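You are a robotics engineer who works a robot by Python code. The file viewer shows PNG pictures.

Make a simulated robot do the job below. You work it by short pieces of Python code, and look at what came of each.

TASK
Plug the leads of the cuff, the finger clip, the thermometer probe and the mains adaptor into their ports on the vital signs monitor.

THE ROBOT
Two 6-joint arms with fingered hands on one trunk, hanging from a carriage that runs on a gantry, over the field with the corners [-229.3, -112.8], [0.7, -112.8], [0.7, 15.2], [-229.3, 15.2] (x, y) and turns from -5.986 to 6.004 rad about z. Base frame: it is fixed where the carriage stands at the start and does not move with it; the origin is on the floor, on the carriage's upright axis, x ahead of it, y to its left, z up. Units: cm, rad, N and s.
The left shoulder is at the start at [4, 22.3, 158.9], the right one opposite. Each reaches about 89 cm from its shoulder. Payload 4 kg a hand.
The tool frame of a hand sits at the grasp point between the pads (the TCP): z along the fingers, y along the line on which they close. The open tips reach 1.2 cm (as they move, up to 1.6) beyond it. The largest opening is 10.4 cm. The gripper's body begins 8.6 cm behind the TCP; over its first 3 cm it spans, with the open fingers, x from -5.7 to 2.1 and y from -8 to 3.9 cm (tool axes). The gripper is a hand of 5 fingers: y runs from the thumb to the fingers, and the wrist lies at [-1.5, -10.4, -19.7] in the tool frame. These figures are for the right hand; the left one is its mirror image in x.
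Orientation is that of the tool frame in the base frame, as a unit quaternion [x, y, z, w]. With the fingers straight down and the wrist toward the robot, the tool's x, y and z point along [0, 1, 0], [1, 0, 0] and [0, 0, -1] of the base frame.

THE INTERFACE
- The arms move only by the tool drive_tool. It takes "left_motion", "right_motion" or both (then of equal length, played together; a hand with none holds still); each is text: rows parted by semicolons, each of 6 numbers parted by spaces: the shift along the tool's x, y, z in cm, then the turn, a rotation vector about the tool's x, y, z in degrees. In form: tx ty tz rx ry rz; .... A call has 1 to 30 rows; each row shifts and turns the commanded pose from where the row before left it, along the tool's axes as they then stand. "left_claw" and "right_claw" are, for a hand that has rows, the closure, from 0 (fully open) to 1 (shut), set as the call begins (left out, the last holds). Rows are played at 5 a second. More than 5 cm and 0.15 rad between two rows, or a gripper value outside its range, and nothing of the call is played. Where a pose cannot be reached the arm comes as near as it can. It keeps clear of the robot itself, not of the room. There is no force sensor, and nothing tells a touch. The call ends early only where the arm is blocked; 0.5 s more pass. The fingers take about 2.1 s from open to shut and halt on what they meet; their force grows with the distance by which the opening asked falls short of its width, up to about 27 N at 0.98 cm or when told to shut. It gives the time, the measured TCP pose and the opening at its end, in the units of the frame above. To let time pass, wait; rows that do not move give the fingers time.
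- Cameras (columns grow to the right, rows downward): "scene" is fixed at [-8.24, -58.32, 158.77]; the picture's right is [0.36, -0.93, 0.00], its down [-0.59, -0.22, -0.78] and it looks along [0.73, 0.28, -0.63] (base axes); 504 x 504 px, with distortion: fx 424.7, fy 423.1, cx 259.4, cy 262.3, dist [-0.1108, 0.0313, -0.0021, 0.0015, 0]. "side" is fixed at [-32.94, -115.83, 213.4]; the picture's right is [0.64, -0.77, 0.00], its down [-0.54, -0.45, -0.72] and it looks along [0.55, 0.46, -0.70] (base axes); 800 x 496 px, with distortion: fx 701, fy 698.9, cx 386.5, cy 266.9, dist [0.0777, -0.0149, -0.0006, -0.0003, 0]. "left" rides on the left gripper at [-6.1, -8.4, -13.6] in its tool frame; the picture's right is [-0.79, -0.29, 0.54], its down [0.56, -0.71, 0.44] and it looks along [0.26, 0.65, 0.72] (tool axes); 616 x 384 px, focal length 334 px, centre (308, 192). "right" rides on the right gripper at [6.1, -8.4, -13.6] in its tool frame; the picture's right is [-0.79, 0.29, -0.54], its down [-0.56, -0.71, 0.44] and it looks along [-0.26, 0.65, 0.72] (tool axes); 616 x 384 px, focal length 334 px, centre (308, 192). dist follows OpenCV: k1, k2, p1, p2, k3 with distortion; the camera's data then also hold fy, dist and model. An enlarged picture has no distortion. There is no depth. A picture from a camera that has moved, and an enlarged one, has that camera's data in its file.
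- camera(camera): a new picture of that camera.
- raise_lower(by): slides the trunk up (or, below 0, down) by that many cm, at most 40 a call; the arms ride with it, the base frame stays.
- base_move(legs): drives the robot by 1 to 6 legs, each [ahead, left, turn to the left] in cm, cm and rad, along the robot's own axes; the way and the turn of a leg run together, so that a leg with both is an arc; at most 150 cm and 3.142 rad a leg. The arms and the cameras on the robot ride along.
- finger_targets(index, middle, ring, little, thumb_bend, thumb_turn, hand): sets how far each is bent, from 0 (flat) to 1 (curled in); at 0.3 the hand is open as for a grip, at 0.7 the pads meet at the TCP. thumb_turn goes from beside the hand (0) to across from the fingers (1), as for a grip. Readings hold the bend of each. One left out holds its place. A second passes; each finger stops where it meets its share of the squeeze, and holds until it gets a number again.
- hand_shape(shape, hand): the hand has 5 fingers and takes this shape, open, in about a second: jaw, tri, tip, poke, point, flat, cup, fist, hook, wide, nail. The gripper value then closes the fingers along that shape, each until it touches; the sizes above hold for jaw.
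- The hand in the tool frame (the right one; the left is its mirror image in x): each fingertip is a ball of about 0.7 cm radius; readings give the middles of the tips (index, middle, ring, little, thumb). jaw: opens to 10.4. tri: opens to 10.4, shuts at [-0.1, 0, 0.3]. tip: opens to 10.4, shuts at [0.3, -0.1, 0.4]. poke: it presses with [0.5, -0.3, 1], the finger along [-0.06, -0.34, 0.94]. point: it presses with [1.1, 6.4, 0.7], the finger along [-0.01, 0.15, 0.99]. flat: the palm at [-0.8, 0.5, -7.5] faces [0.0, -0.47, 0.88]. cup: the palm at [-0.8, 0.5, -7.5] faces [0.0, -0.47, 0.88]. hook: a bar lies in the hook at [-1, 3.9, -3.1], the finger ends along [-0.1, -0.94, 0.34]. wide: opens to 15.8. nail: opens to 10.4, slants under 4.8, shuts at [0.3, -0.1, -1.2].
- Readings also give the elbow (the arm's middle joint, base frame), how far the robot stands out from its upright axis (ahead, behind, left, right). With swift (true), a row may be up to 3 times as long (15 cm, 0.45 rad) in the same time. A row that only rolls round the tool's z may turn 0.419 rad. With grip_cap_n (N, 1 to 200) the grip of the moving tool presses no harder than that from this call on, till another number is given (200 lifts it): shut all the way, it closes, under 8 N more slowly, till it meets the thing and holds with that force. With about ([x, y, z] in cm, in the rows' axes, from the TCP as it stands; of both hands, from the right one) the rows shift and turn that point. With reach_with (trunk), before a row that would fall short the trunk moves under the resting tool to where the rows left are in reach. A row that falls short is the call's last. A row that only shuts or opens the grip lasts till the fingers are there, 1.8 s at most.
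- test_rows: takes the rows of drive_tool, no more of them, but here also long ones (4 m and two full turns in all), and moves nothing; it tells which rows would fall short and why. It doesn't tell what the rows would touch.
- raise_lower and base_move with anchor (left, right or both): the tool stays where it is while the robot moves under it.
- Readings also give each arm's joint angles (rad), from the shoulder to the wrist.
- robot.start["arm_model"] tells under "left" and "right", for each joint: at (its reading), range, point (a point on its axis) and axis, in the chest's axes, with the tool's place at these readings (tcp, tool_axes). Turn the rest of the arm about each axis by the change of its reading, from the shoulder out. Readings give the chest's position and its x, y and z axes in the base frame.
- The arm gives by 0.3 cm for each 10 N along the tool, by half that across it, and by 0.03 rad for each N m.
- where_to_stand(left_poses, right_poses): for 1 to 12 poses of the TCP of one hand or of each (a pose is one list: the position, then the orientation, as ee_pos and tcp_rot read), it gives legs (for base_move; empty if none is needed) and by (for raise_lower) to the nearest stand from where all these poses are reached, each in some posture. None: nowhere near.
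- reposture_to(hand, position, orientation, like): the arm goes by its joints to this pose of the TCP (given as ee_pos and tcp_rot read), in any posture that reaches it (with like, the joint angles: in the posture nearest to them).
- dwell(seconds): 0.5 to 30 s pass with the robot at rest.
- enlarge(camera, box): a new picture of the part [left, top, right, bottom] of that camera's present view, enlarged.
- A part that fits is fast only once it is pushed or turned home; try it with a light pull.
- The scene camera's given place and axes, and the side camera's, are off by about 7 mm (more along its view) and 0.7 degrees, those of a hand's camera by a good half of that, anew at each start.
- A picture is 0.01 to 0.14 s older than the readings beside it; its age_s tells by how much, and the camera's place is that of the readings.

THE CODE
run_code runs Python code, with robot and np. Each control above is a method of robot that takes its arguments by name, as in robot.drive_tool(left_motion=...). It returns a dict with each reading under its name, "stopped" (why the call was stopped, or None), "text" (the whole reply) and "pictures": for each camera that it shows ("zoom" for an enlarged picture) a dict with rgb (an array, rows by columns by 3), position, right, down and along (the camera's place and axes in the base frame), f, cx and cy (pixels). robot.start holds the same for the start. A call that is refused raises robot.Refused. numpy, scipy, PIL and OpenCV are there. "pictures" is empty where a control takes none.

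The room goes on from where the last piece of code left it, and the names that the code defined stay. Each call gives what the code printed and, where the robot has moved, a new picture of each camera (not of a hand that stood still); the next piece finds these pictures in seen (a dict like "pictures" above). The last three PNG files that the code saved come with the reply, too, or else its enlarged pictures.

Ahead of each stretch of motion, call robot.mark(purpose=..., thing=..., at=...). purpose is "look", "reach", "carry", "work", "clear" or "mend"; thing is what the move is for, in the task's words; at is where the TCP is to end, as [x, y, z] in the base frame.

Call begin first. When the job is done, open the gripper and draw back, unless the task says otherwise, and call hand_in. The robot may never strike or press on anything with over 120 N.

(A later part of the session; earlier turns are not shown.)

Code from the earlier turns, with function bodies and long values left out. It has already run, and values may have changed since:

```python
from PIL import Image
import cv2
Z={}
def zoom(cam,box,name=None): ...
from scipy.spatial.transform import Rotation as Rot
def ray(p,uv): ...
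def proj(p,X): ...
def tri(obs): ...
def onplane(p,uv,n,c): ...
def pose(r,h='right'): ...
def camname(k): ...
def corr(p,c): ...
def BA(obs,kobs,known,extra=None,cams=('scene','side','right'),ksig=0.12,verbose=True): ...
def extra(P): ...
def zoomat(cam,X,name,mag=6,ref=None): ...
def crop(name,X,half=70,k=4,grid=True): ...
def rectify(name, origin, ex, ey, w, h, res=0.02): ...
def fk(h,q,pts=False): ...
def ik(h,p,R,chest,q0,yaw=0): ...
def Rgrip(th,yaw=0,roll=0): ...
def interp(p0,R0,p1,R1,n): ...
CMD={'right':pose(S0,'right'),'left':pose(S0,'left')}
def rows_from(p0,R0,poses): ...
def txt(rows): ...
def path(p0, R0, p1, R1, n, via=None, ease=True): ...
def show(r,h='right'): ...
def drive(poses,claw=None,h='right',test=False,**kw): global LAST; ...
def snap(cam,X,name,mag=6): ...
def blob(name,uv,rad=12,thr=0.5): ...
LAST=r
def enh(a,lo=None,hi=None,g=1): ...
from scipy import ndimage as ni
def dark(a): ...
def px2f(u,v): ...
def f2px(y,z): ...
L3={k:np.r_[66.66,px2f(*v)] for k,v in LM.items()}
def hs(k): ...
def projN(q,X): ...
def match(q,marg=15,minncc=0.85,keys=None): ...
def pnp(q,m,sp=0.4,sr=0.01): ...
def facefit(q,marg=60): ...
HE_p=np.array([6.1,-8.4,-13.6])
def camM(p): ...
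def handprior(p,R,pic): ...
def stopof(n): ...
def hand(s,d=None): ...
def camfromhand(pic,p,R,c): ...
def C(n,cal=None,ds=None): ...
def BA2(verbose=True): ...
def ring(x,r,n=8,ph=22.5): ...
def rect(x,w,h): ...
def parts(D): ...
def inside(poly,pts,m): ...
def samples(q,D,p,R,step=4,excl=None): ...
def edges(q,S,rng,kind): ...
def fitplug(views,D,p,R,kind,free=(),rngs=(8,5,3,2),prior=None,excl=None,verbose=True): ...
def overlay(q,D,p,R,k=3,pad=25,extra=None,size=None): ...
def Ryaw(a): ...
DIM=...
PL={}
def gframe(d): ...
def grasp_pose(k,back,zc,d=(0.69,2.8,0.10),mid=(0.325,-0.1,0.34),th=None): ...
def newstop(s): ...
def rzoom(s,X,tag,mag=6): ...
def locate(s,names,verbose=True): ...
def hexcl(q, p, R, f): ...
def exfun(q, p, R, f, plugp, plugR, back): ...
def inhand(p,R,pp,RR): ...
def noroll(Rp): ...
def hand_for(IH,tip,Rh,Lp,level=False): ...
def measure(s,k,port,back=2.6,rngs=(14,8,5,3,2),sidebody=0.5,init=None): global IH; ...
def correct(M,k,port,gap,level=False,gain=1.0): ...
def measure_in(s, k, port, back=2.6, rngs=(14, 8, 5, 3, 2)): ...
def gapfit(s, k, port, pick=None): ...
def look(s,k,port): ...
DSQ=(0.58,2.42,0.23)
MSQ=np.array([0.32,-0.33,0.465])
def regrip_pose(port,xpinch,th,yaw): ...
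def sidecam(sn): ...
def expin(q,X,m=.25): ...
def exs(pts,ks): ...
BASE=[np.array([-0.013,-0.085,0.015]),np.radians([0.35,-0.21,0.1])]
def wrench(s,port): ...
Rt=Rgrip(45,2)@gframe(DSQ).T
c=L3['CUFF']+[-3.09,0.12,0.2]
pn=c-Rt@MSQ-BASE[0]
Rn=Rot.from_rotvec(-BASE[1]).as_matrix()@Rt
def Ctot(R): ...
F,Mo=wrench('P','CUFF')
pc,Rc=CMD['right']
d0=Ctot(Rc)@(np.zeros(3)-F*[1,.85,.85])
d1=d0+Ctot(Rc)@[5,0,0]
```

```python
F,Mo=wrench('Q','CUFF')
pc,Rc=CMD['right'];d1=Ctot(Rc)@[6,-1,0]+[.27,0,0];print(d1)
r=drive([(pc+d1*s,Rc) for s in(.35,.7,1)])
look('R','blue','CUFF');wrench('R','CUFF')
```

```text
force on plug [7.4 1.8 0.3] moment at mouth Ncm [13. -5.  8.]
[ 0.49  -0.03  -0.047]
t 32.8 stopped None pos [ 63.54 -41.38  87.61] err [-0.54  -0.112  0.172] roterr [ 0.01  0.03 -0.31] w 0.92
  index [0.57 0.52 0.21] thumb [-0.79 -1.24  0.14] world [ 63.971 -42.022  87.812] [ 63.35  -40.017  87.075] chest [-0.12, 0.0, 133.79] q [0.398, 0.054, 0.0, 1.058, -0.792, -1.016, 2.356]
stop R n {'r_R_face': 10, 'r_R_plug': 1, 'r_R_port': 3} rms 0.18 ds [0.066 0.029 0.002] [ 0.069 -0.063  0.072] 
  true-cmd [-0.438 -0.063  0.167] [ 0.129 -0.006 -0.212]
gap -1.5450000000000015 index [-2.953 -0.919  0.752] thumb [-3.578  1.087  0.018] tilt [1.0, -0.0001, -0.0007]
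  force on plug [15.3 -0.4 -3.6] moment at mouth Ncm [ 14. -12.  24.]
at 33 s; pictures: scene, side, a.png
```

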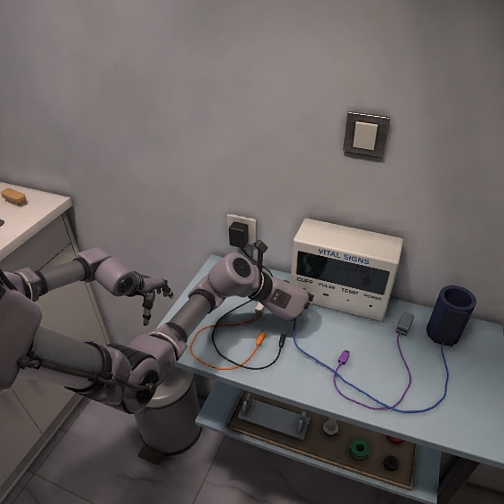

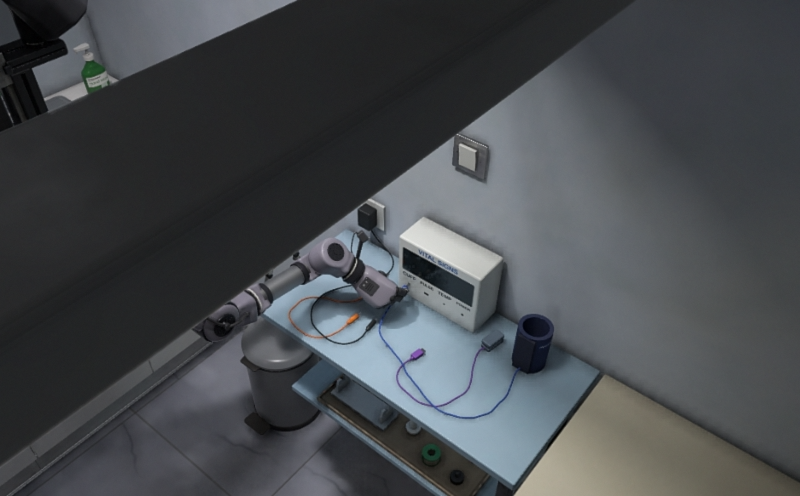

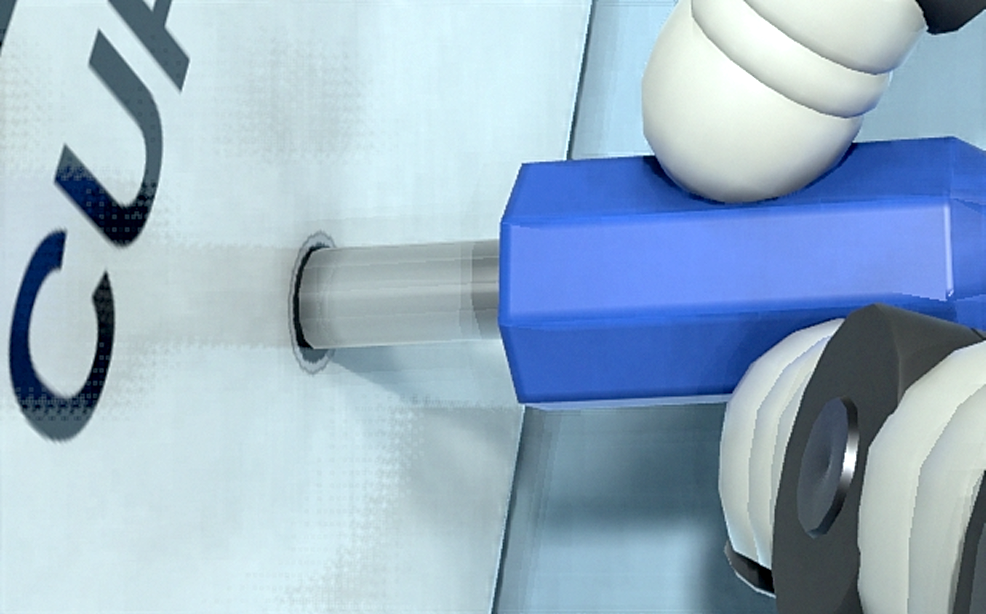

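```python
def Rfork(phi,yaw=0):
    a=np.radians(phi)
    return Ryaw(yaw)@np.array([[0,1,0],[np.cos(a),0,np.sin(a)],[np.sin(a),0,-np.cos(a)]]).T
RF=Rfork(15);FK0=np.array([-0.05,3.5,0.4])
rear=L3['CUFF']-[1.545+3.6,0,0]
ph=rear+[-1.2,0,3.2]-RF@FK0
pc,Rc=CMD['right']
p1=pc+[-.5,0,.1];p2=p1+[-.6,0,2.0]
pl=[(p1,Rc),(p1+[-.2,0,.9],Rc)]+path(p1+[-.2,0,.9],Rc,ph,RF,16,via=[p1+[-.5,0,6.0],ph+[1.5,0,2]])
drive(pl,test=True)
f=np.array(LAST['right_fingertips'])
for a,b in pl[::2]: print(a,'idx',b@[.78,2.3,.38]+a,'th',b@[0,-2.5,.3]+a,'little',b@[-5.5,1.8,-4.5]+a,'cam',b@HE_p+a)
```

```text
max step 0.921954445729295 0.14708270185153788
every row is in reach
right fingertips at the last pose, as now bent (base frame): [[57.6, -40.4, 89.7], [55.4, -42.0, 95.4], [55.0, -43.7, 96.0], [54.6, -45.3, 96.3], [55.9, -41.8, 89.3]]
[ 63.58  -41.268  87.538] idx [ 63.929 -43.701  87.599] th [ 64.282 -38.85   87.564] little [ 56.305 -41.567  86.687] cam [ 59.814 -33.331 102.22 ]
[ 63.335 -41.267  88.939] idx [ 63.817 -43.674  89.064] th [ 63.905 -38.815  88.883] little [ 56.076 -41.984  88.212] cam [ 59.352 -33.114 103.444]
[ 63.052 -41.255  90.144] idx [ 63.919 -43.536  90.441] th [ 63.217 -38.758  89.859] little [ 55.981 -43.164  89.85 ] cam [ 58.354 -32.571 104.117]
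[ 62.393 -41.221  91.181] idx [ 63.736 -43.224  91.657] th [ 62.011 -38.796  90.622] little [ 55.881 -44.563  91.586] cam [ 56.609 -32.096 104.448]
[ 61.354 -41.167  91.709] idx [ 63.165 -42.716  92.31 ] th [ 60.368 -38.997  90.896] little [ 55.876 -45.853  93.042] cam [ 54.208 -31.93  104.213]
[ 60.102 -41.105  91.655] idx [ 62.275 -42.065  92.288] th [ 58.559 -39.378  90.666] little [ 56.064 -46.744  94.027] cam [ 51.514 -32.204 103.477]
[ 58.893 -41.05   91.172] idx [ 61.263 -41.38   91.736] th [ 56.929 -39.884  90.112] little [ 56.469 -47.101  94.526] cam [ 49.012 -32.883 102.503]
[ 57.947 -41.017  90.519] idx [ 60.357 -40.784  90.947] th [ 55.734 -40.413  89.481] little [ 57.018 -46.996  94.656] cam [ 47.092 -33.771 101.581]
[ 57.363 -41.005  89.94 ] idx [ 59.718 -40.359  90.224] th [ 55.044 -40.85   88.97 ] little [ 57.562 -46.664  94.595] cam [ 45.904 -34.597 100.911]
at 33 s; pictures: scene, side
```

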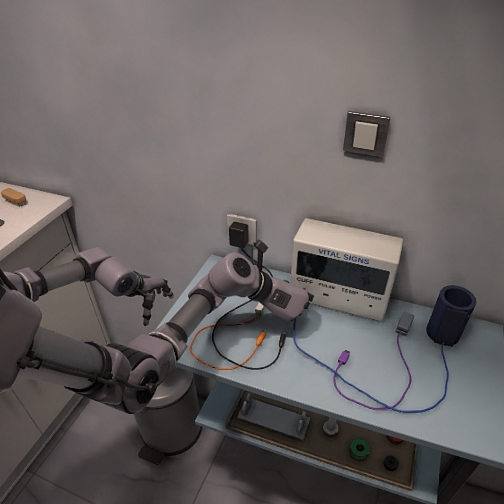

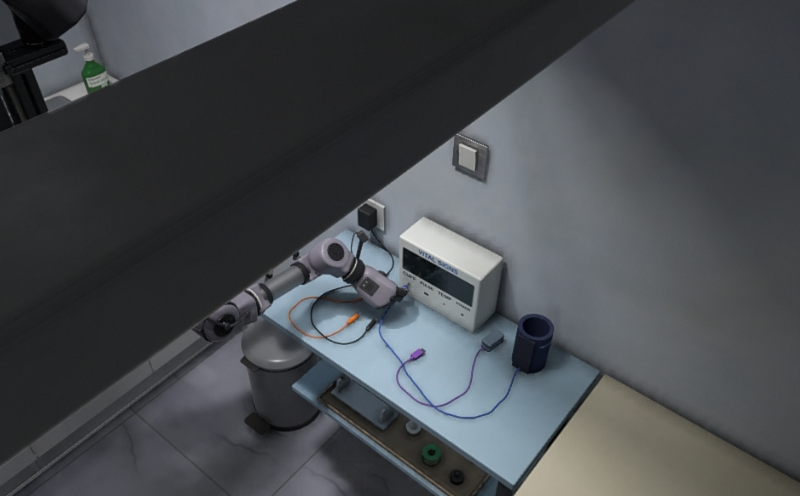

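```python
robot.mark(purpose="mend",thing="plug of the cuff's lead",at=(rear-RF@FK0).round(2).tolist())
r=drive([pl[0],pl[0],pl[0]]+pl[1:],claw=0.5)
r=robot.finger_targets(index=0.5,middle=0.5,thumb_bend=0.3,hand="right");LAST=r;show(r)
print(r['right_fingertips'],r['right_bend'])
```

```text
t 37.3 stopped None pos [ 57.16 -41.06  89.74] err [-0.039 -0.056  0.005] roterr [ 0.06 -0.03  0.17] w 5.15
  index [0.78 3.23 0.37] thumb [-0.14 -3.38  0.28] world [ 60.373 -40.271  90.221] [ 53.969 -41.208  88.593] chest [-0.05, -0.01, 133.78] q [0.124, 0.41, 0.0, 1.639, 0.391, -0.852, 0.033]
t 38.5 stopped None pos [ 57.16 -41.03  89.71] err [-0.039 -0.026 -0.025] roterr [0.16 0.05 0.02] w 7.79
  index [0.94 3.29 0.42] thumb [-0.41 -5.83  0.09] world [ 60.447 -40.09   90.156] [ 51.551 -41.438  88.118] chest [-0.05, 0.01, 133.78] q [0.124, 0.41, 0.0, 1.639, 0.391, -0.852, 0.035]
[[0.94, 3.29, 0.42], [-1.02, 0.94, -1.98], [-2.59, -0.74, -5.49], [-4.23, -0.98, -6.21], [-0.41, -5.83, 0.09]] [0.5, 0.76, 0.95, 0.96, 0.33, 1.0]
at 38 s; pictures: scene, right, side
```

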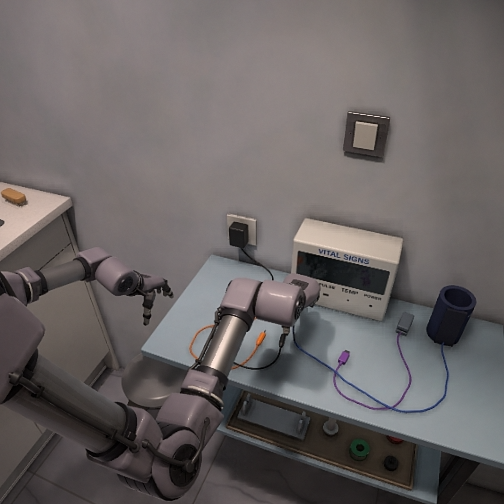

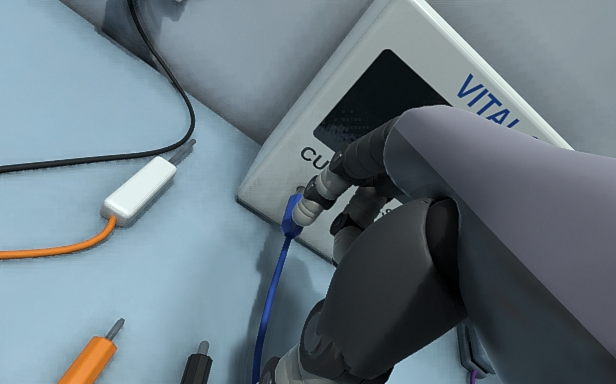

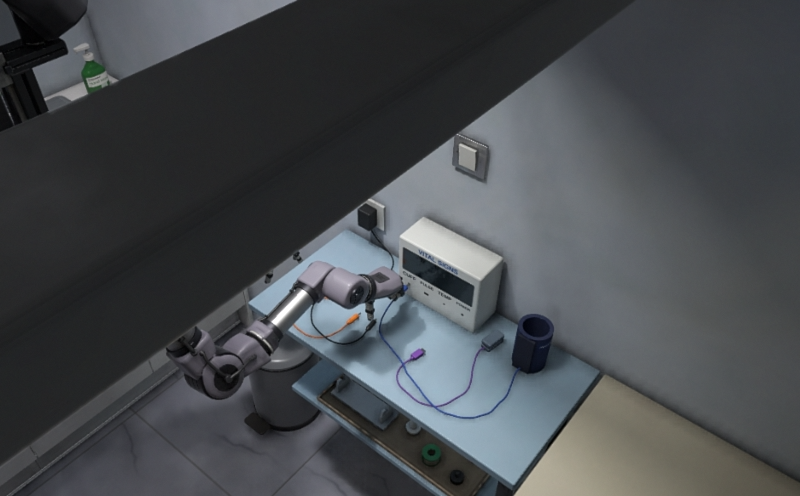

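```python
r=robot.camera(camera='right');print(r['text'])
zoom('right',[240,140,400,280],'r_tmp')
```

```text
taken
r_tmp (384, 616, 3) 916.6 275.1 142.6
at 38 s; pictures: 178_zoom.png
```

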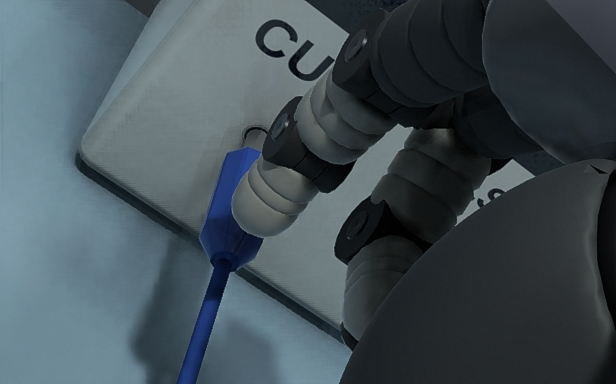

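```python
r=robot.finger_targets(middle=0.5,hand="right");LAST=r;show(r)
print(r['right_fingertips'],r['right_bend']);print(r['text'])
```

```text
t 39.8 stopped None pos [ 57.16 -41.04  89.72] err [-0.039 -0.036 -0.015] roterr [0.16 0.05 0.02] w 7.8
  index [0.94 3.29 0.42] thumb [-0.41 -5.83  0.09] world [ 60.447 -40.1    90.166] [ 51.551 -41.448  88.128] chest [-0.05, 0.01, 133.78] q [0.124, 0.41, 0.0, 1.639, 0.391, -0.852, 0.035]
[[0.94, 3.29, 0.42], [-1.04, 2.82, -0.02], [-2.59, -0.74, -5.49], [-4.23, -0.98, -6.21], [-0.41, -5.83, 0.09]] [0.5, 0.57, 0.95, 0.96, 0.33, 1.0]
clock: 39.8
left_ee_pos: [59.48, -1.19, 73.09]
left_tcp_rot: [0.707, 0.707, -0.001, 0.0]
left_grip_width: 10.36
left_shape: jaw
left_bend: [0.3, 0.3, 0.3, 0.3, 0.3, 0.98]
left_fingertips: [[-1.14, 5.79, 0.31], [1.02, 5.91, 0.38], [3.16, 5.87, -0.04], [5.51, 5.54, -1.81], [0.0, -5.92, 0.13]]
left_joint angles: [0.524, -0.272, 0.0, 0.703, 2.67, 0.63, -2.786]
left_elbow: [23.28, 12.91, 106.81]
right_ee_pos: [57.16, -41.04, 89.72]
right_tcp_rot: [0.701, 0.701, 0.093, 0.091]
right_grip_width: 7.8
right_shape: fingers
right_bend: [0.5, 0.57, 0.95, 0.96, 0.33, 1.0]
right_fingertips: [[0.94, 3.29, 0.42], [-1.04, 2.82, -0.02], [-2.59, -0.74, -5.49], [-4.23, -0.98, -6.21], [-0.41, -5.83, 0.09]]
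right_joint angles: [0.124, 0.41, 0.0, 1.639, 0.391, -0.852, 0.035]
right_elbow: [10.91, -36.25, 102.73]
trunk travel left (down, up): [-51.1, 28.9]
robot x, y, heading: [-0.38, 0.0, 0.001]
stands out: [67.0, 9.4, 29.1, 47.3]
chest position: [-0.05, 0.01, 133.78]
chest axes: [[1.0, 0.0, 0.0], [0.0, 1.0, 0.0], [0.0, 0.0, 1.0]]
at 40 s; pictures: scene, side
```

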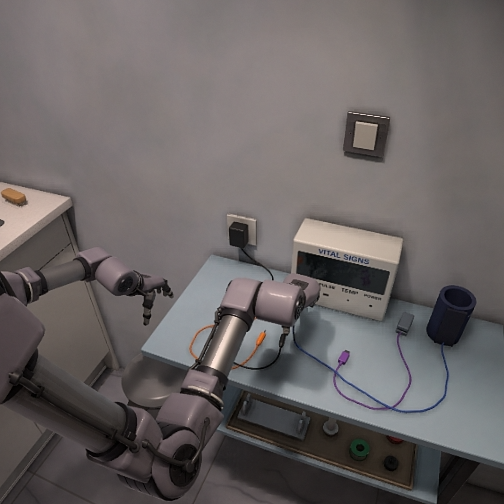

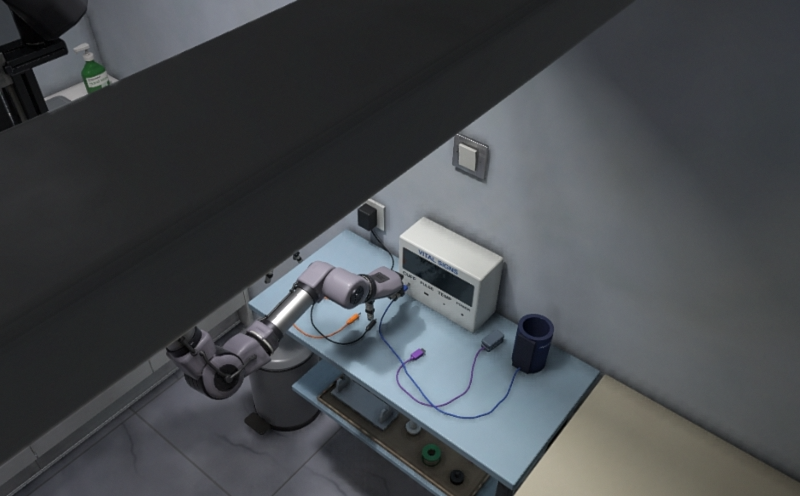

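```python
FK0=np.array([-0.05,3.3,0.4])
newstop('T');ns=[rzoom('T',L3['CUFF']+[0,0,2],'port',3)];p,R=locate('T',ns)
pc,Rc=CMD['right'];offp=p-pc
tgt=rear+[-0.75,0,-0.03]-R@FK0-offp
r=drive(path(pc,Rc,tgt,Rc,6,via=[tgt+[0,0,1.5]]))
print(r['right_fingertips'],r['right_bend'])
def forklook(s,port):
    newstop(s);X=L3[port]
    ns=[rzoom(s,X+[0,0,2],'port',3)]
    out=locate(s,ns);p,R=hand(s);f=np.array(LAST['right_fingertips'])
    print('index',R@f[0]+p-X,'middle',R@f[1]+p-X,'thumb',R@f[4]+p,'tilt',LAST['chest axes'][0])
    n=rzoom(s,X-[3,0,0],'plug',3.5);snap('side',X+[-3,-1,1],'sd_'+s,6)
    b,_=crop('sd_'+s,X-[3,0,0],128,3)
    Image.fromarray(np.hstack([enh(cv2.resize(Z[n]['rgb'],None,fx=2,fy=2,interpolation=cv2.INTER_CUBIC)[:,250:1000],g=.8),enh(b,g=.8)])).save('a.png')
forklook('U','CUFF')
```

```text
stop T n {'r_T_port': 1} rms 0.05 ds [ 0.007 -0.092  0.046] [ 0.002 -0.011 -0.019] 
  true-cmd [-0.056 -0.105 -0.012] [0.114 0.047 0.055]
t 41.3 stopped None pos [ 57.58 -40.82  86.57] err [-0.317  0.081 -0.002] roterr [0.16 0.05 0.02] w 7.8
  index [0.94 3.29 0.42] thumb [-0.41 -5.83  0.09] world [ 60.867 -39.88   87.016] [ 51.971 -41.228  84.978] chest [-0.05, 0.01, 133.79] q [0.141, 0.368, 0.0, 1.534, 0.387, -0.771, -0.019]
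[[0.94, 3.29, 0.42], [-1.03, 3.19, 0.42], [-2.59, -0.74, -5.49], [-4.23, -0.98, -6.21], [-0.41, -5.83, 0.09]] [0.5, 0.5, 0.95, 0.96, 0.33, 1.0]
stop U n {'r_U_port': 1} rms 0.04 ds [-0.003 -0.083  0.032] [ 0.007 -0.008 -0.017] 
  true-cmd [-0.251  0.001  0.009] [0.17  0.005 0.054]
index [-6.096  1.095 -0.025] middle [-6.191 -0.875 -0.057] thumb [ 52.038 -41.311  84.985] tilt [1.0, 0.0, 0.0]
at 41 s; pictures: scene, right, side, a.png
```

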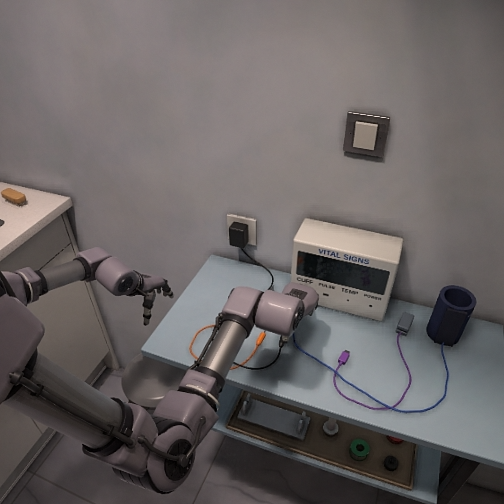

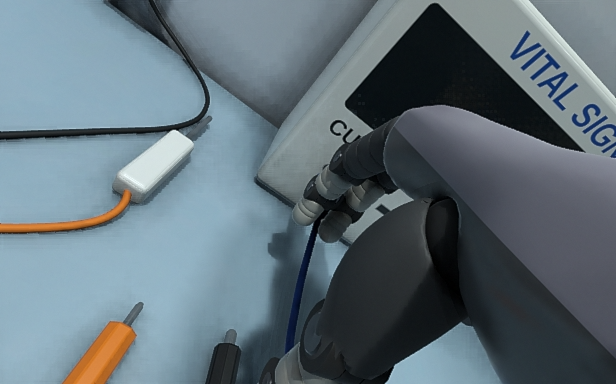

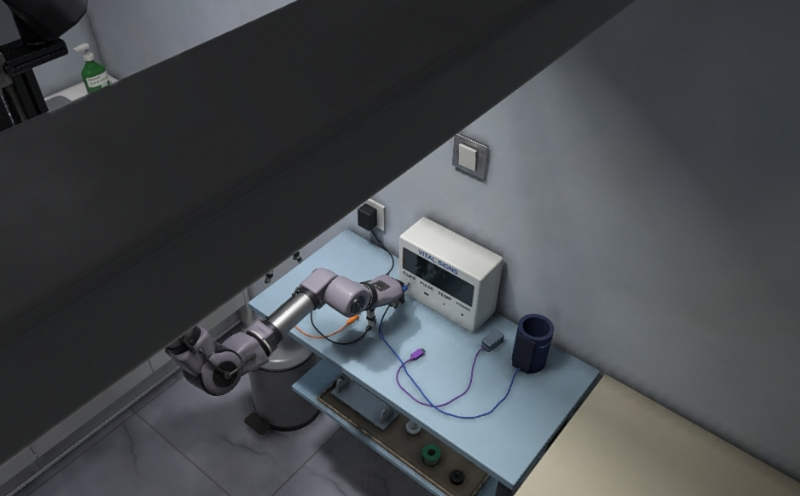

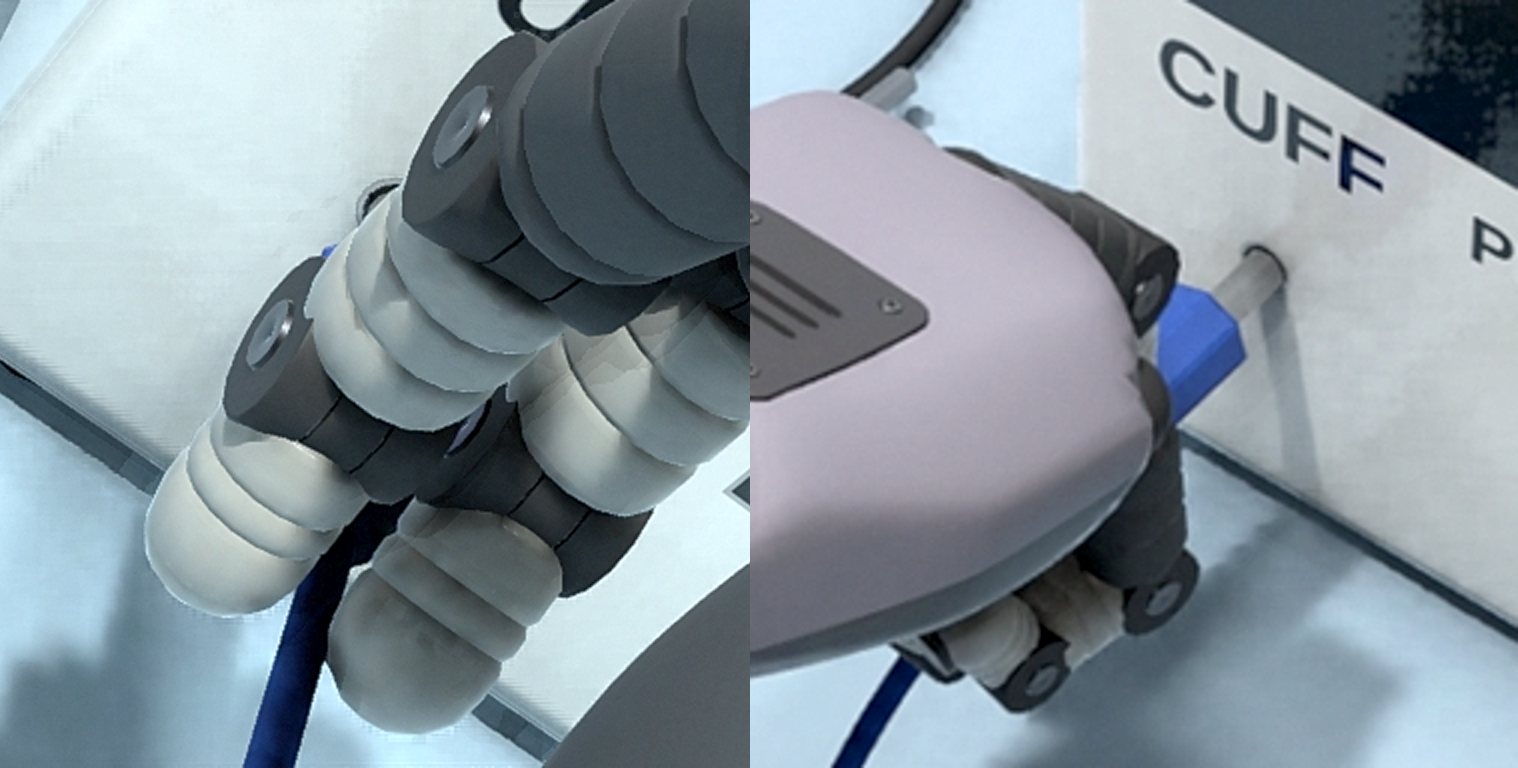

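```python
def forkloc(s,port):
    X=L3[port]
    ns=[rzoom(s,[67.03,-46.5,100],'top',4),rzoom(s,X+[0,0,2],'port',3),rzoom(s,X+[0,-5.5,0],'next',6)]
    locate(s,ns);p,R=hand(s);f=np.array(LAST['right_fingertips'])
    print('index',R@f[0]+p-X,'middle',R@f[1]+p-X)
    return p,R
p,R=forkloc('U','CUFF')
n=rzoom('U',PL['orange'][0]-[.5,0,0],'orange',4)
_,pp,RR=fitplug([C(n)],DIM['orange'],*PL['orange'],'orange',rngs=(20,12,8,5,3,2),prior=lambda p,R,D:np.array([(p[2]-PL['orange'][0][2])/.002,R[2,0]/.0005]))
print('orange moved by',pp-PL['orange'][0])
def sidegap(sn,k,port):
    qs=sidecam(sn);X=L3[port];D=DIM[k];im=qs['rgb'].astype(np.float32)
    xs=np.arange(0.3,-2.4,-0.005)
    v=qs['position']-X;v[0]=0;v/=np.linalg.norm(v)
    top=v*(D['w']/2*1.03) if 'w' in D else np.array([0,-D['bw']/2+.2,D['bh']/2-.03])
    uv=projN(qs,X+top+np.outer(xs,[1,0,0]))-.5
    pr=cv2.remap(im,uv[None,:,0].astype(np.float32),uv[None,:,1].astype(np.float32),cv2.INTER_LINEAR)[0]
    ch=pr/(pr.sum(1,keepdims=True)+10)
    sig={'blue':ch[:,2]-ch[:,1],'purple':(ch[:,2]+ch[:,0])/2-ch[:,1],'orange':ch[:,0]-ch[:,2],'black':-pr.mean(1)/300}[k]
    g=np.gradient(ni.gaussian_filter1d(sig,4));return xs[g.argmax()]
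print(sidegap('sd_U','blue','CUFF'),sidegap('sd_L','blue','CUFF'))
Image.fromarray(Z['r_U_top']['rgb']).save('a.png')
```

```text
stop U n {'r_U_top': 3, 'r_U_port': 1} rms 0.16 ds [ 0.022 -0.089  0.021] [-0.01  -0.013 -0.042] 
  true-cmd [-0.226 -0.005 -0.002] [ 0.152 -0.     0.029]
index [-6.071  1.088 -0.036] middle [-6.166 -0.882 -0.067]
orange n 222 med 0.1 p [ 53.381 -35.435  82.719] ypr [-2.46 -0.   24.32] sd [0.003 0.001 0.002] [1.28 0.06 0.05] {}
orange moved by [-0.005 -0.004  0.   ]
-1.5400000000000016 -1.3050000000000013
at 41 s; pictures: a.png
```

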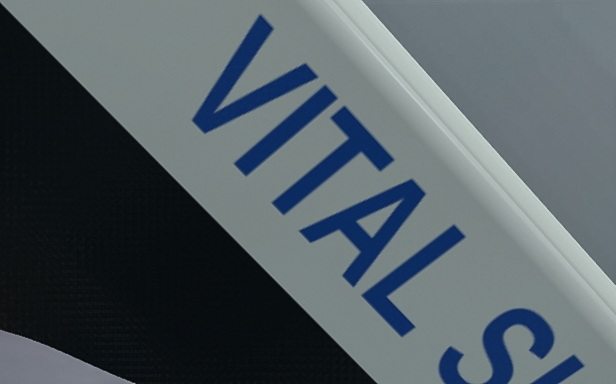

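```python
f=np.array(LAST['right_fingertips']);q=C('r_U_plug')
print(projN(q,R@f[0]+p),projN(q,R@f[1]+p),'seen (241,265),(332.5,322.5); px/cm',q['f']/19.5)
pc,Rc=CMD['right'];BASE=[p-pc,Rot.from_matrix(R@Rc.T).as_rotvec()]
robot.mark(purpose="work",thing="plug of the cuff's lead",at=(pc+[3.4,-.1,0]).round(2).tolist())
r=drive([(pc+np.array(o),Rc) for o in[(.4,-.09,0.02),(.8,-.1,.03),(1.2,-.1,.06),(1.6,-.1,.1),(1.95,-.1,.13)]])
def forkstate(s,k,port):
    newstop(s);X=L3[port];forkloc(s,port);wrench(s,port)
    n=rzoom(s,X-[3,0,0],'plug',3.5);snap('side',X+[-3,-1,1],'sd_'+s,6)
    print('gap',sidegap('sd_'+s,k,port),'tilt',LAST['chest axes'][0],LAST['right_fingertips'][:2])
    b,_=crop('sd_'+s,X-[3,0,0],128,3)
    Image.fromarray(np.hstack([enh(cv2.resize(Z[n]['rgb'],None,fx=2,fy=2,interpolation=cv2.INTER_CUBIC)[:,250:1000],g=.8),enh(b,g=.8)])).save('a.png')
forkstate('V','blue','CUFF')
```

```text
[232.686 266.025] [326.902 336.234] seen (241,265),(332.5,322.5); px/cm 59.93846153846154
t 42.8 stopped None pos [ 59.02 -40.9   86.42] err [-0.827  0.101 -0.282] roterr [0.21 0.3  0.27] w 7.66
  index [0.86 3.19 0.31] thumb [-0.41 -5.83  0.09] world [ 62.18  -40.027  86.933] [ 53.406 -41.331  84.852] chest [-0.27, -0.01, 133.8] q [0.201, 0.354, 0.0, 1.473, 0.393, -0.775, -0.051]
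stop V n {'r_V_top': 3, 'r_V_port': 1} rms 0.18 ds [-0.08  -0.085  0.069] [-0.044 -0.042 -0.051] 
  true-cmd [-0.873 -0.034 -0.191] [0.124 0.232 0.129]
index [-4.891  0.884 -0.028] middle [-4.879 -1.016  0.053]
  force on plug [31.4  1.6  4.8] moment at mouth Ncm [  3.  15. -19.]
gap -1.025000000000001 tilt [1.0, -0.0003, -0.0023] [[0.86, 3.19, 0.31], [-1.04, 3.22, 0.23]]
at 43 s; pictures: scene, right, left, side, a.png
```

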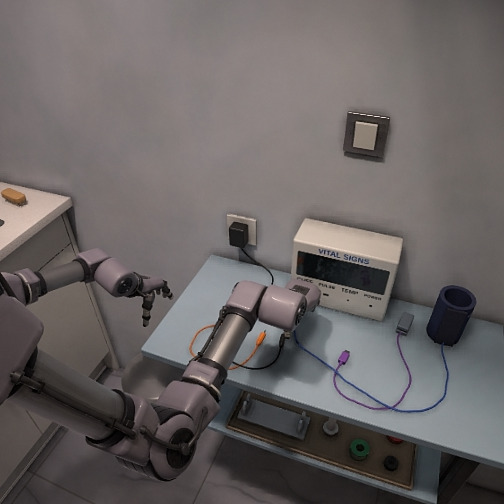

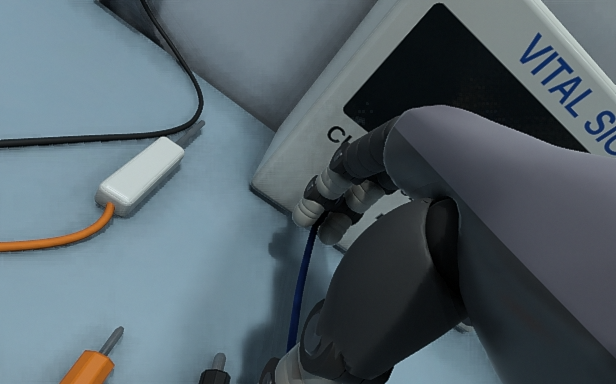

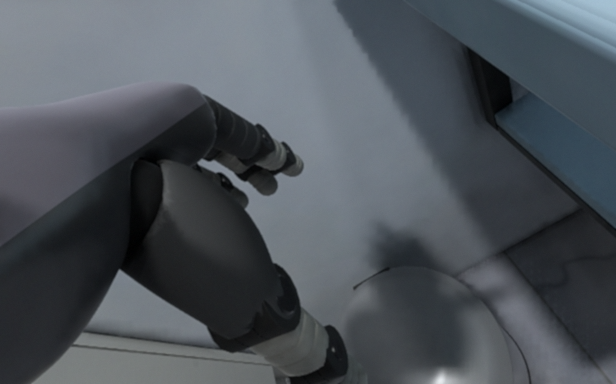

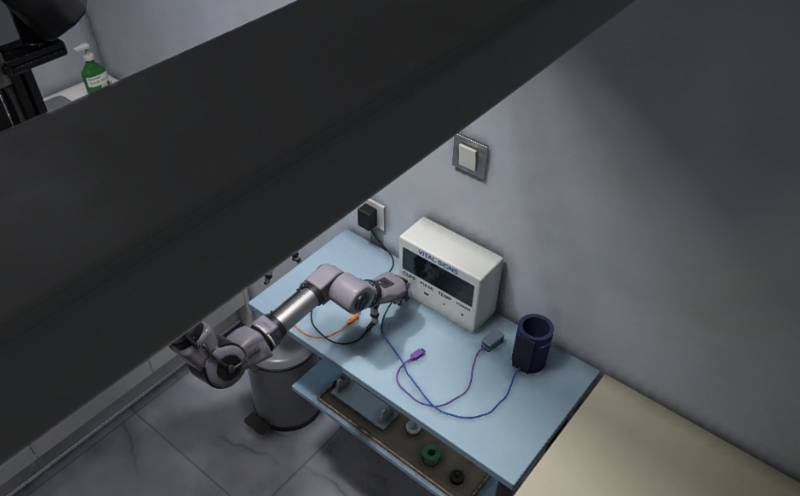

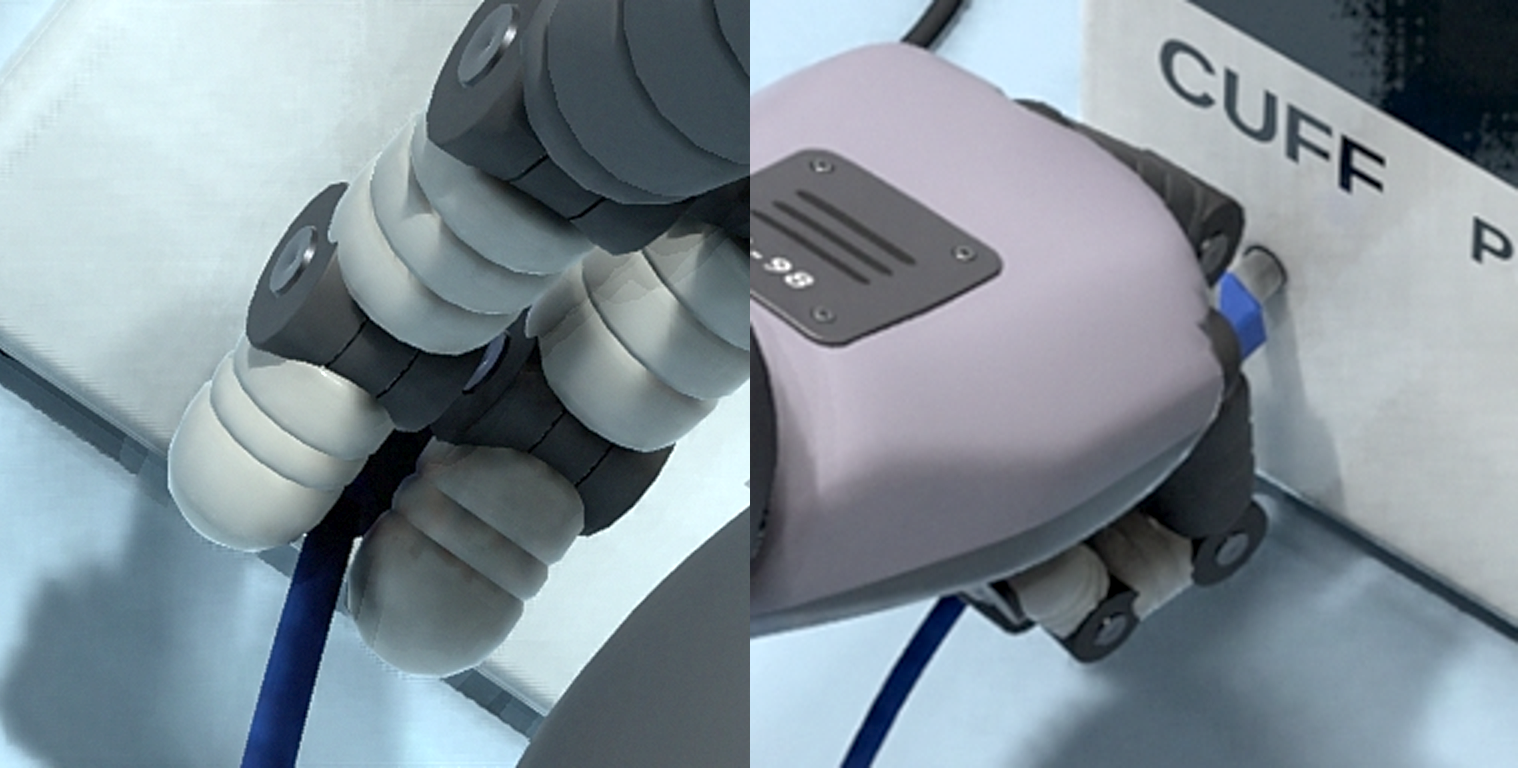

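```python
pc,Rc=CMD['right']
r=drive([(pc+np.array(o),Rc) for o in[(.2,0,-.08),(.5,0,-.1),(.8,0,-.1),(1.05,0,-.1),(1.25,0,-.1)]])
forkstate('W','blue','CUFF')
```

```text
t 44.2 stopped None pos [ 60.22 -40.99  86.62] err [-0.877  0.011  0.018] roterr [ 0.12 -0.11  0.34] w 7.4
  index [0.75 2.87 0.43] thumb [-0.41 -5.83  0.09] world [ 63.098 -40.223  86.955] [ 54.618 -41.43   85.012] chest [-0.26, -0.03, 133.8] q [0.239, 0.34, 0.0, 1.428, 0.396, -0.763, -0.079]
stop W n {'r_W_top': 3} rms 0.17 ds [-0.037 -0.028  0.036] [-0.066 -0.019 -0.022] 
  true-cmd [-0.859  0.028  0.047] [-0.021 -0.18   0.327]
index [-3.911  0.847 -0.069] middle [-3.972 -0.893 -0.036]
  force on plug [30.9 -1.9 -1.8] moment at mouth Ncm [ 9. -8. -7.]
gap -0.055000000000000326 tilt [1.0, -0.0002, -0.0023] [[0.75, 2.87, 0.43], [-0.99, 2.81, 0.38]]
at 44 s; pictures: scene, right, side, a.png
```

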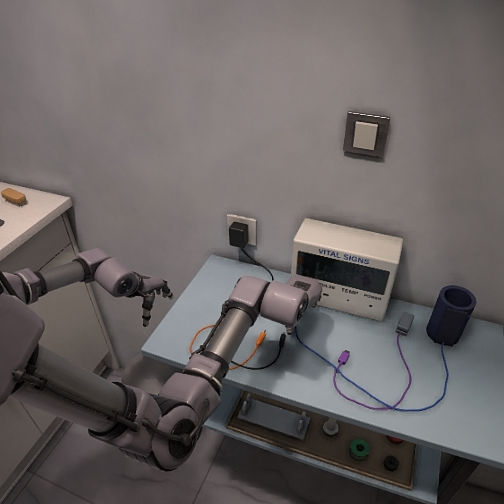

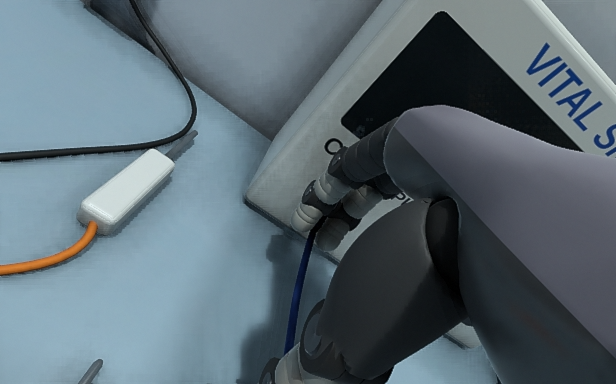

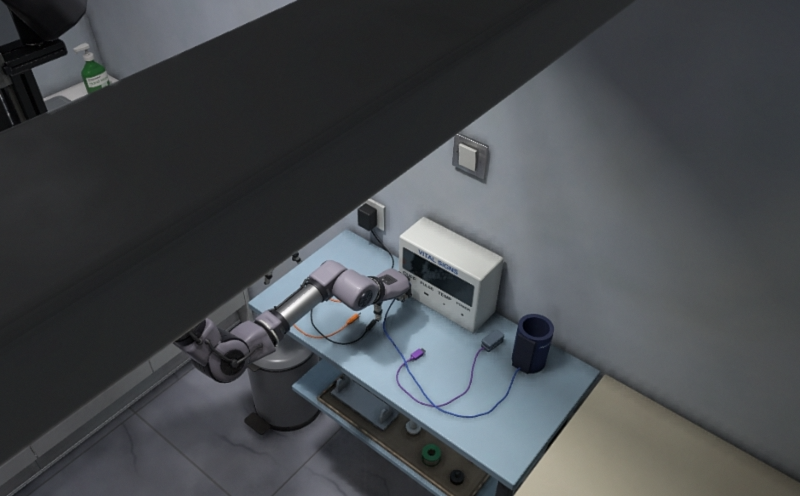

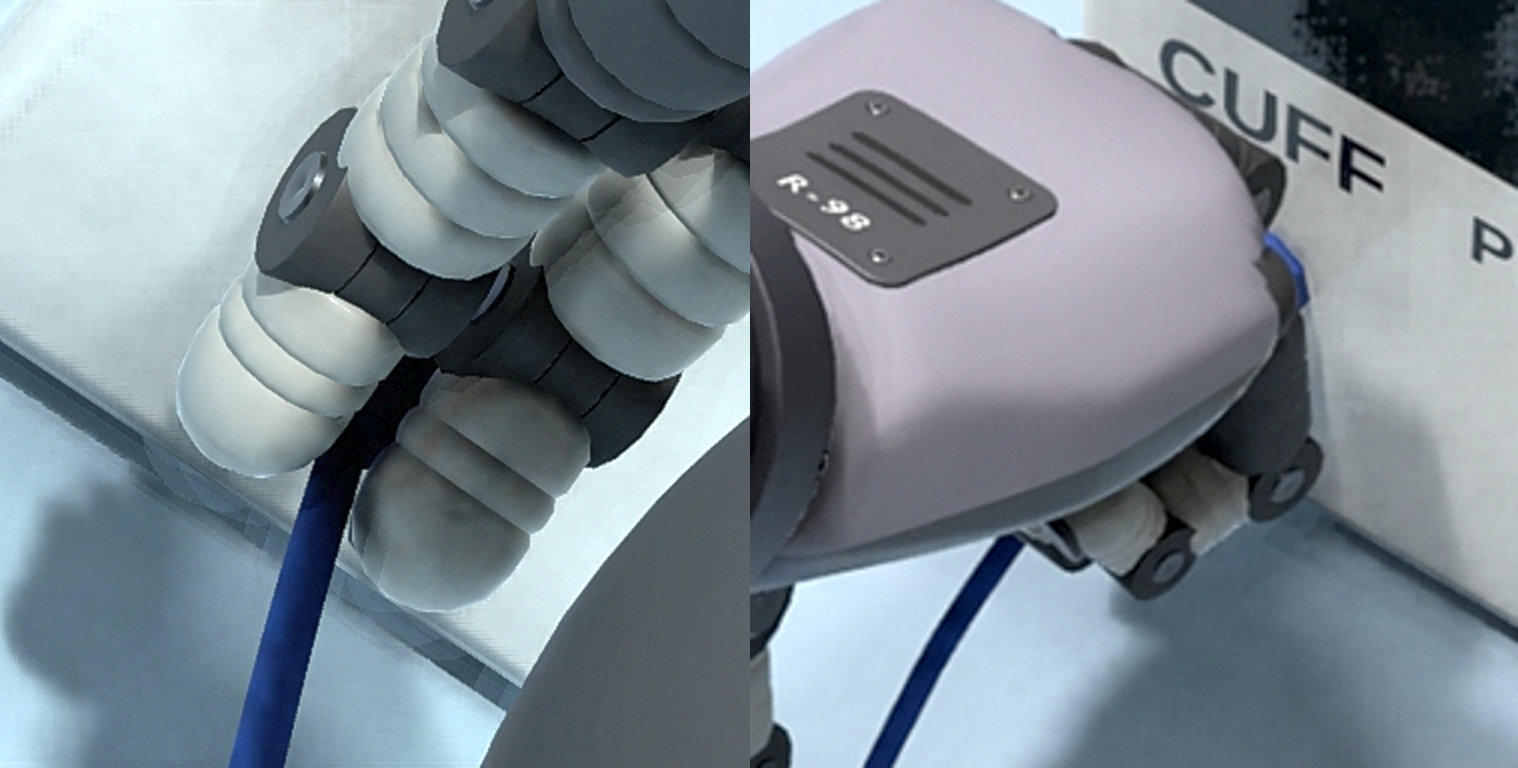

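```python
pc,Rc=CMD['right']
r=drive([(pc+np.array(o),Rc) for o in[(.2,0,0.02),(.35,0,.04)]])
forkstate('X','blue','CUFF')
```

```text
t 45.0 stopped None pos [ 60.5  -40.91  86.7 ] err [-0.947  0.091  0.058] roterr [ 0.11 -0.29  0.42] w 7.21
  index [0.84 2.75 0.37] thumb [-0.41 -5.83  0.09] world [ 63.244 -40.05   87.07 ] [ 54.903 -41.358  85.075] chest [-0.32, -0.01, 133.8] q [0.25, 0.34, 0.0, 1.419, 0.401, -0.764, -0.086]
stop X n {'r_X_top': 3} rms 0.21 ds [-0.051 -0.083 -0.015] [-0.06  -0.014 -0.03 ] 
  true-cmd [-0.994  0.057  0.038] [ 0.056 -0.23   0.385]
index [-3.83   0.967 -0.009] middle [-3.974 -0.904 -0.084]
  force on plug [37.5 -3.5 -1.7] moment at mouth Ncm [ 4. -4. -2.]
gap -0.32500000000000057 tilt [1.0, -0.0001, -0.0028] [[0.84, 2.75, 0.37], [-1.03, 2.58, 0.4]]
at 45 s; pictures: scene, side, a.png
```

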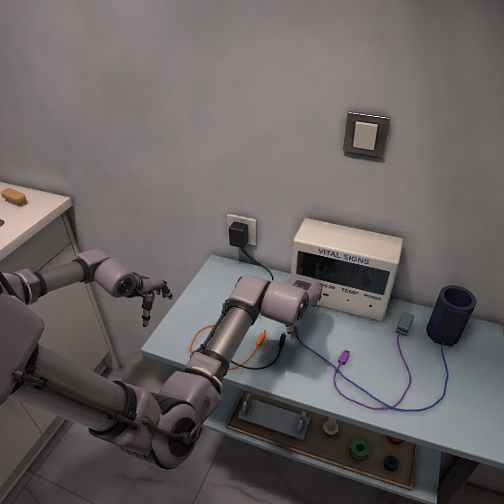

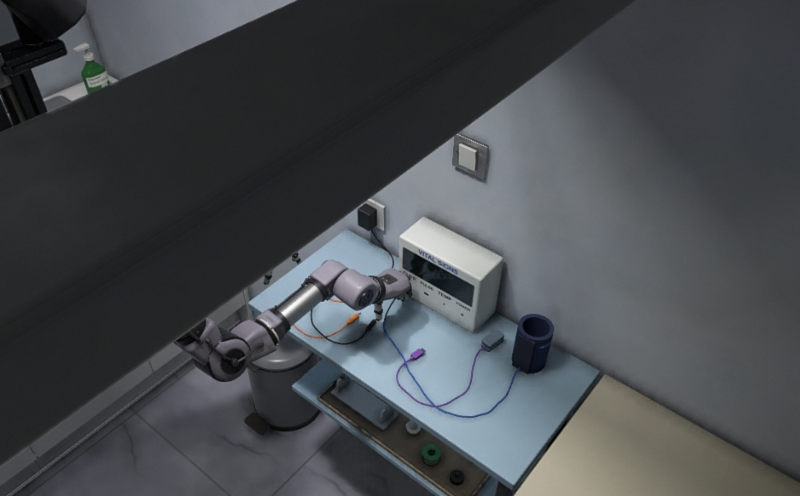

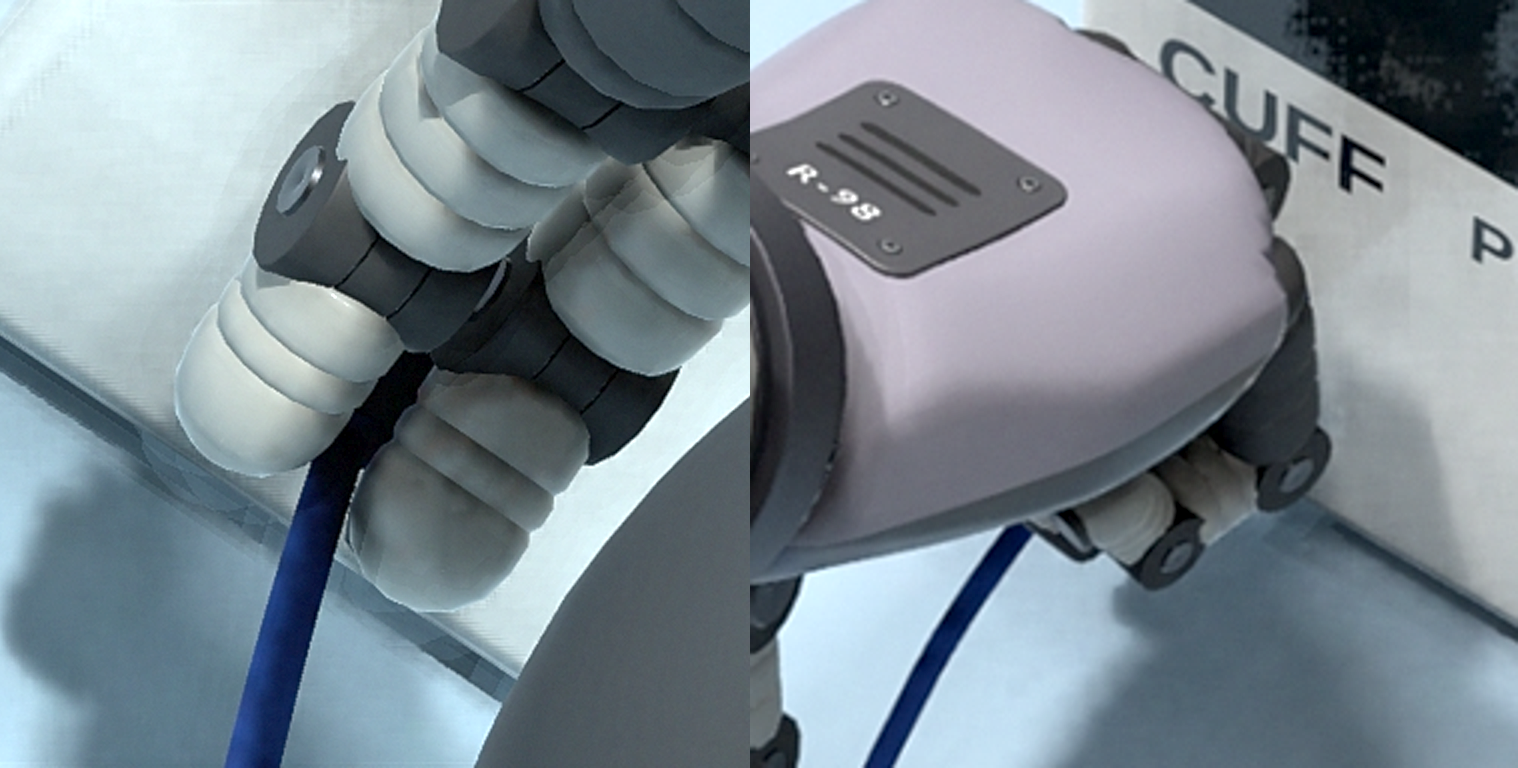

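```python
pc,Rc=CMD['right']
robot.mark(purpose="clear",thing="plug of the cuff's lead",at=(pc+[-2.6,0,3.2]).round(2).tolist())
r=drive([(pc+np.array(o),Rc) for o in[(-.7,0,-.03),(-1.5,0,0),(-2.0,0,.5),(-2.3,0,1.6),(-2.6,0,3.2)]])
snap('side',L3['CUFF']+[-3,-1,1],'sd_Y',6);print('gap',sidegap('sd_Y','blue','CUFF'))
newstop('Y');p,R=forkloc('Y','CUFF')
b,_=crop('sd_Y',L3['CUFF']-[2,0,0],128,3);Image.fromarray(b).save('a.png')
```

```text
t 46.4 stopped None pos [ 58.75 -41.17  89.95] err [-0.097 -0.169  0.108] roterr [ 0.24 -0.03  0.03] w 8.0
  index [0.91 3.5  0.55] thumb [-0.41 -5.83  0.09] world [ 62.272 -40.26   90.331] [ 53.143 -41.576  88.349] chest [-0.03, 0.01, 133.77] q [0.18, 0.391, 0.0, 1.585, 0.389, -0.857, 0.007]
gap -0.005000000000000282
stop Y n {'r_Y_port': 1} rms 0.05 ds [-0.033 -0.108 -0.025] [-0.001  0.005 -0.016] 
  true-cmd [-0.084 -0.154  0.071] [0.221 0.042 0.044]
index [-4.742  0.81   3.234] middle [-4.618 -1.13   3.197]
at 46 s; pictures: scene, right, left, side, a.png
```

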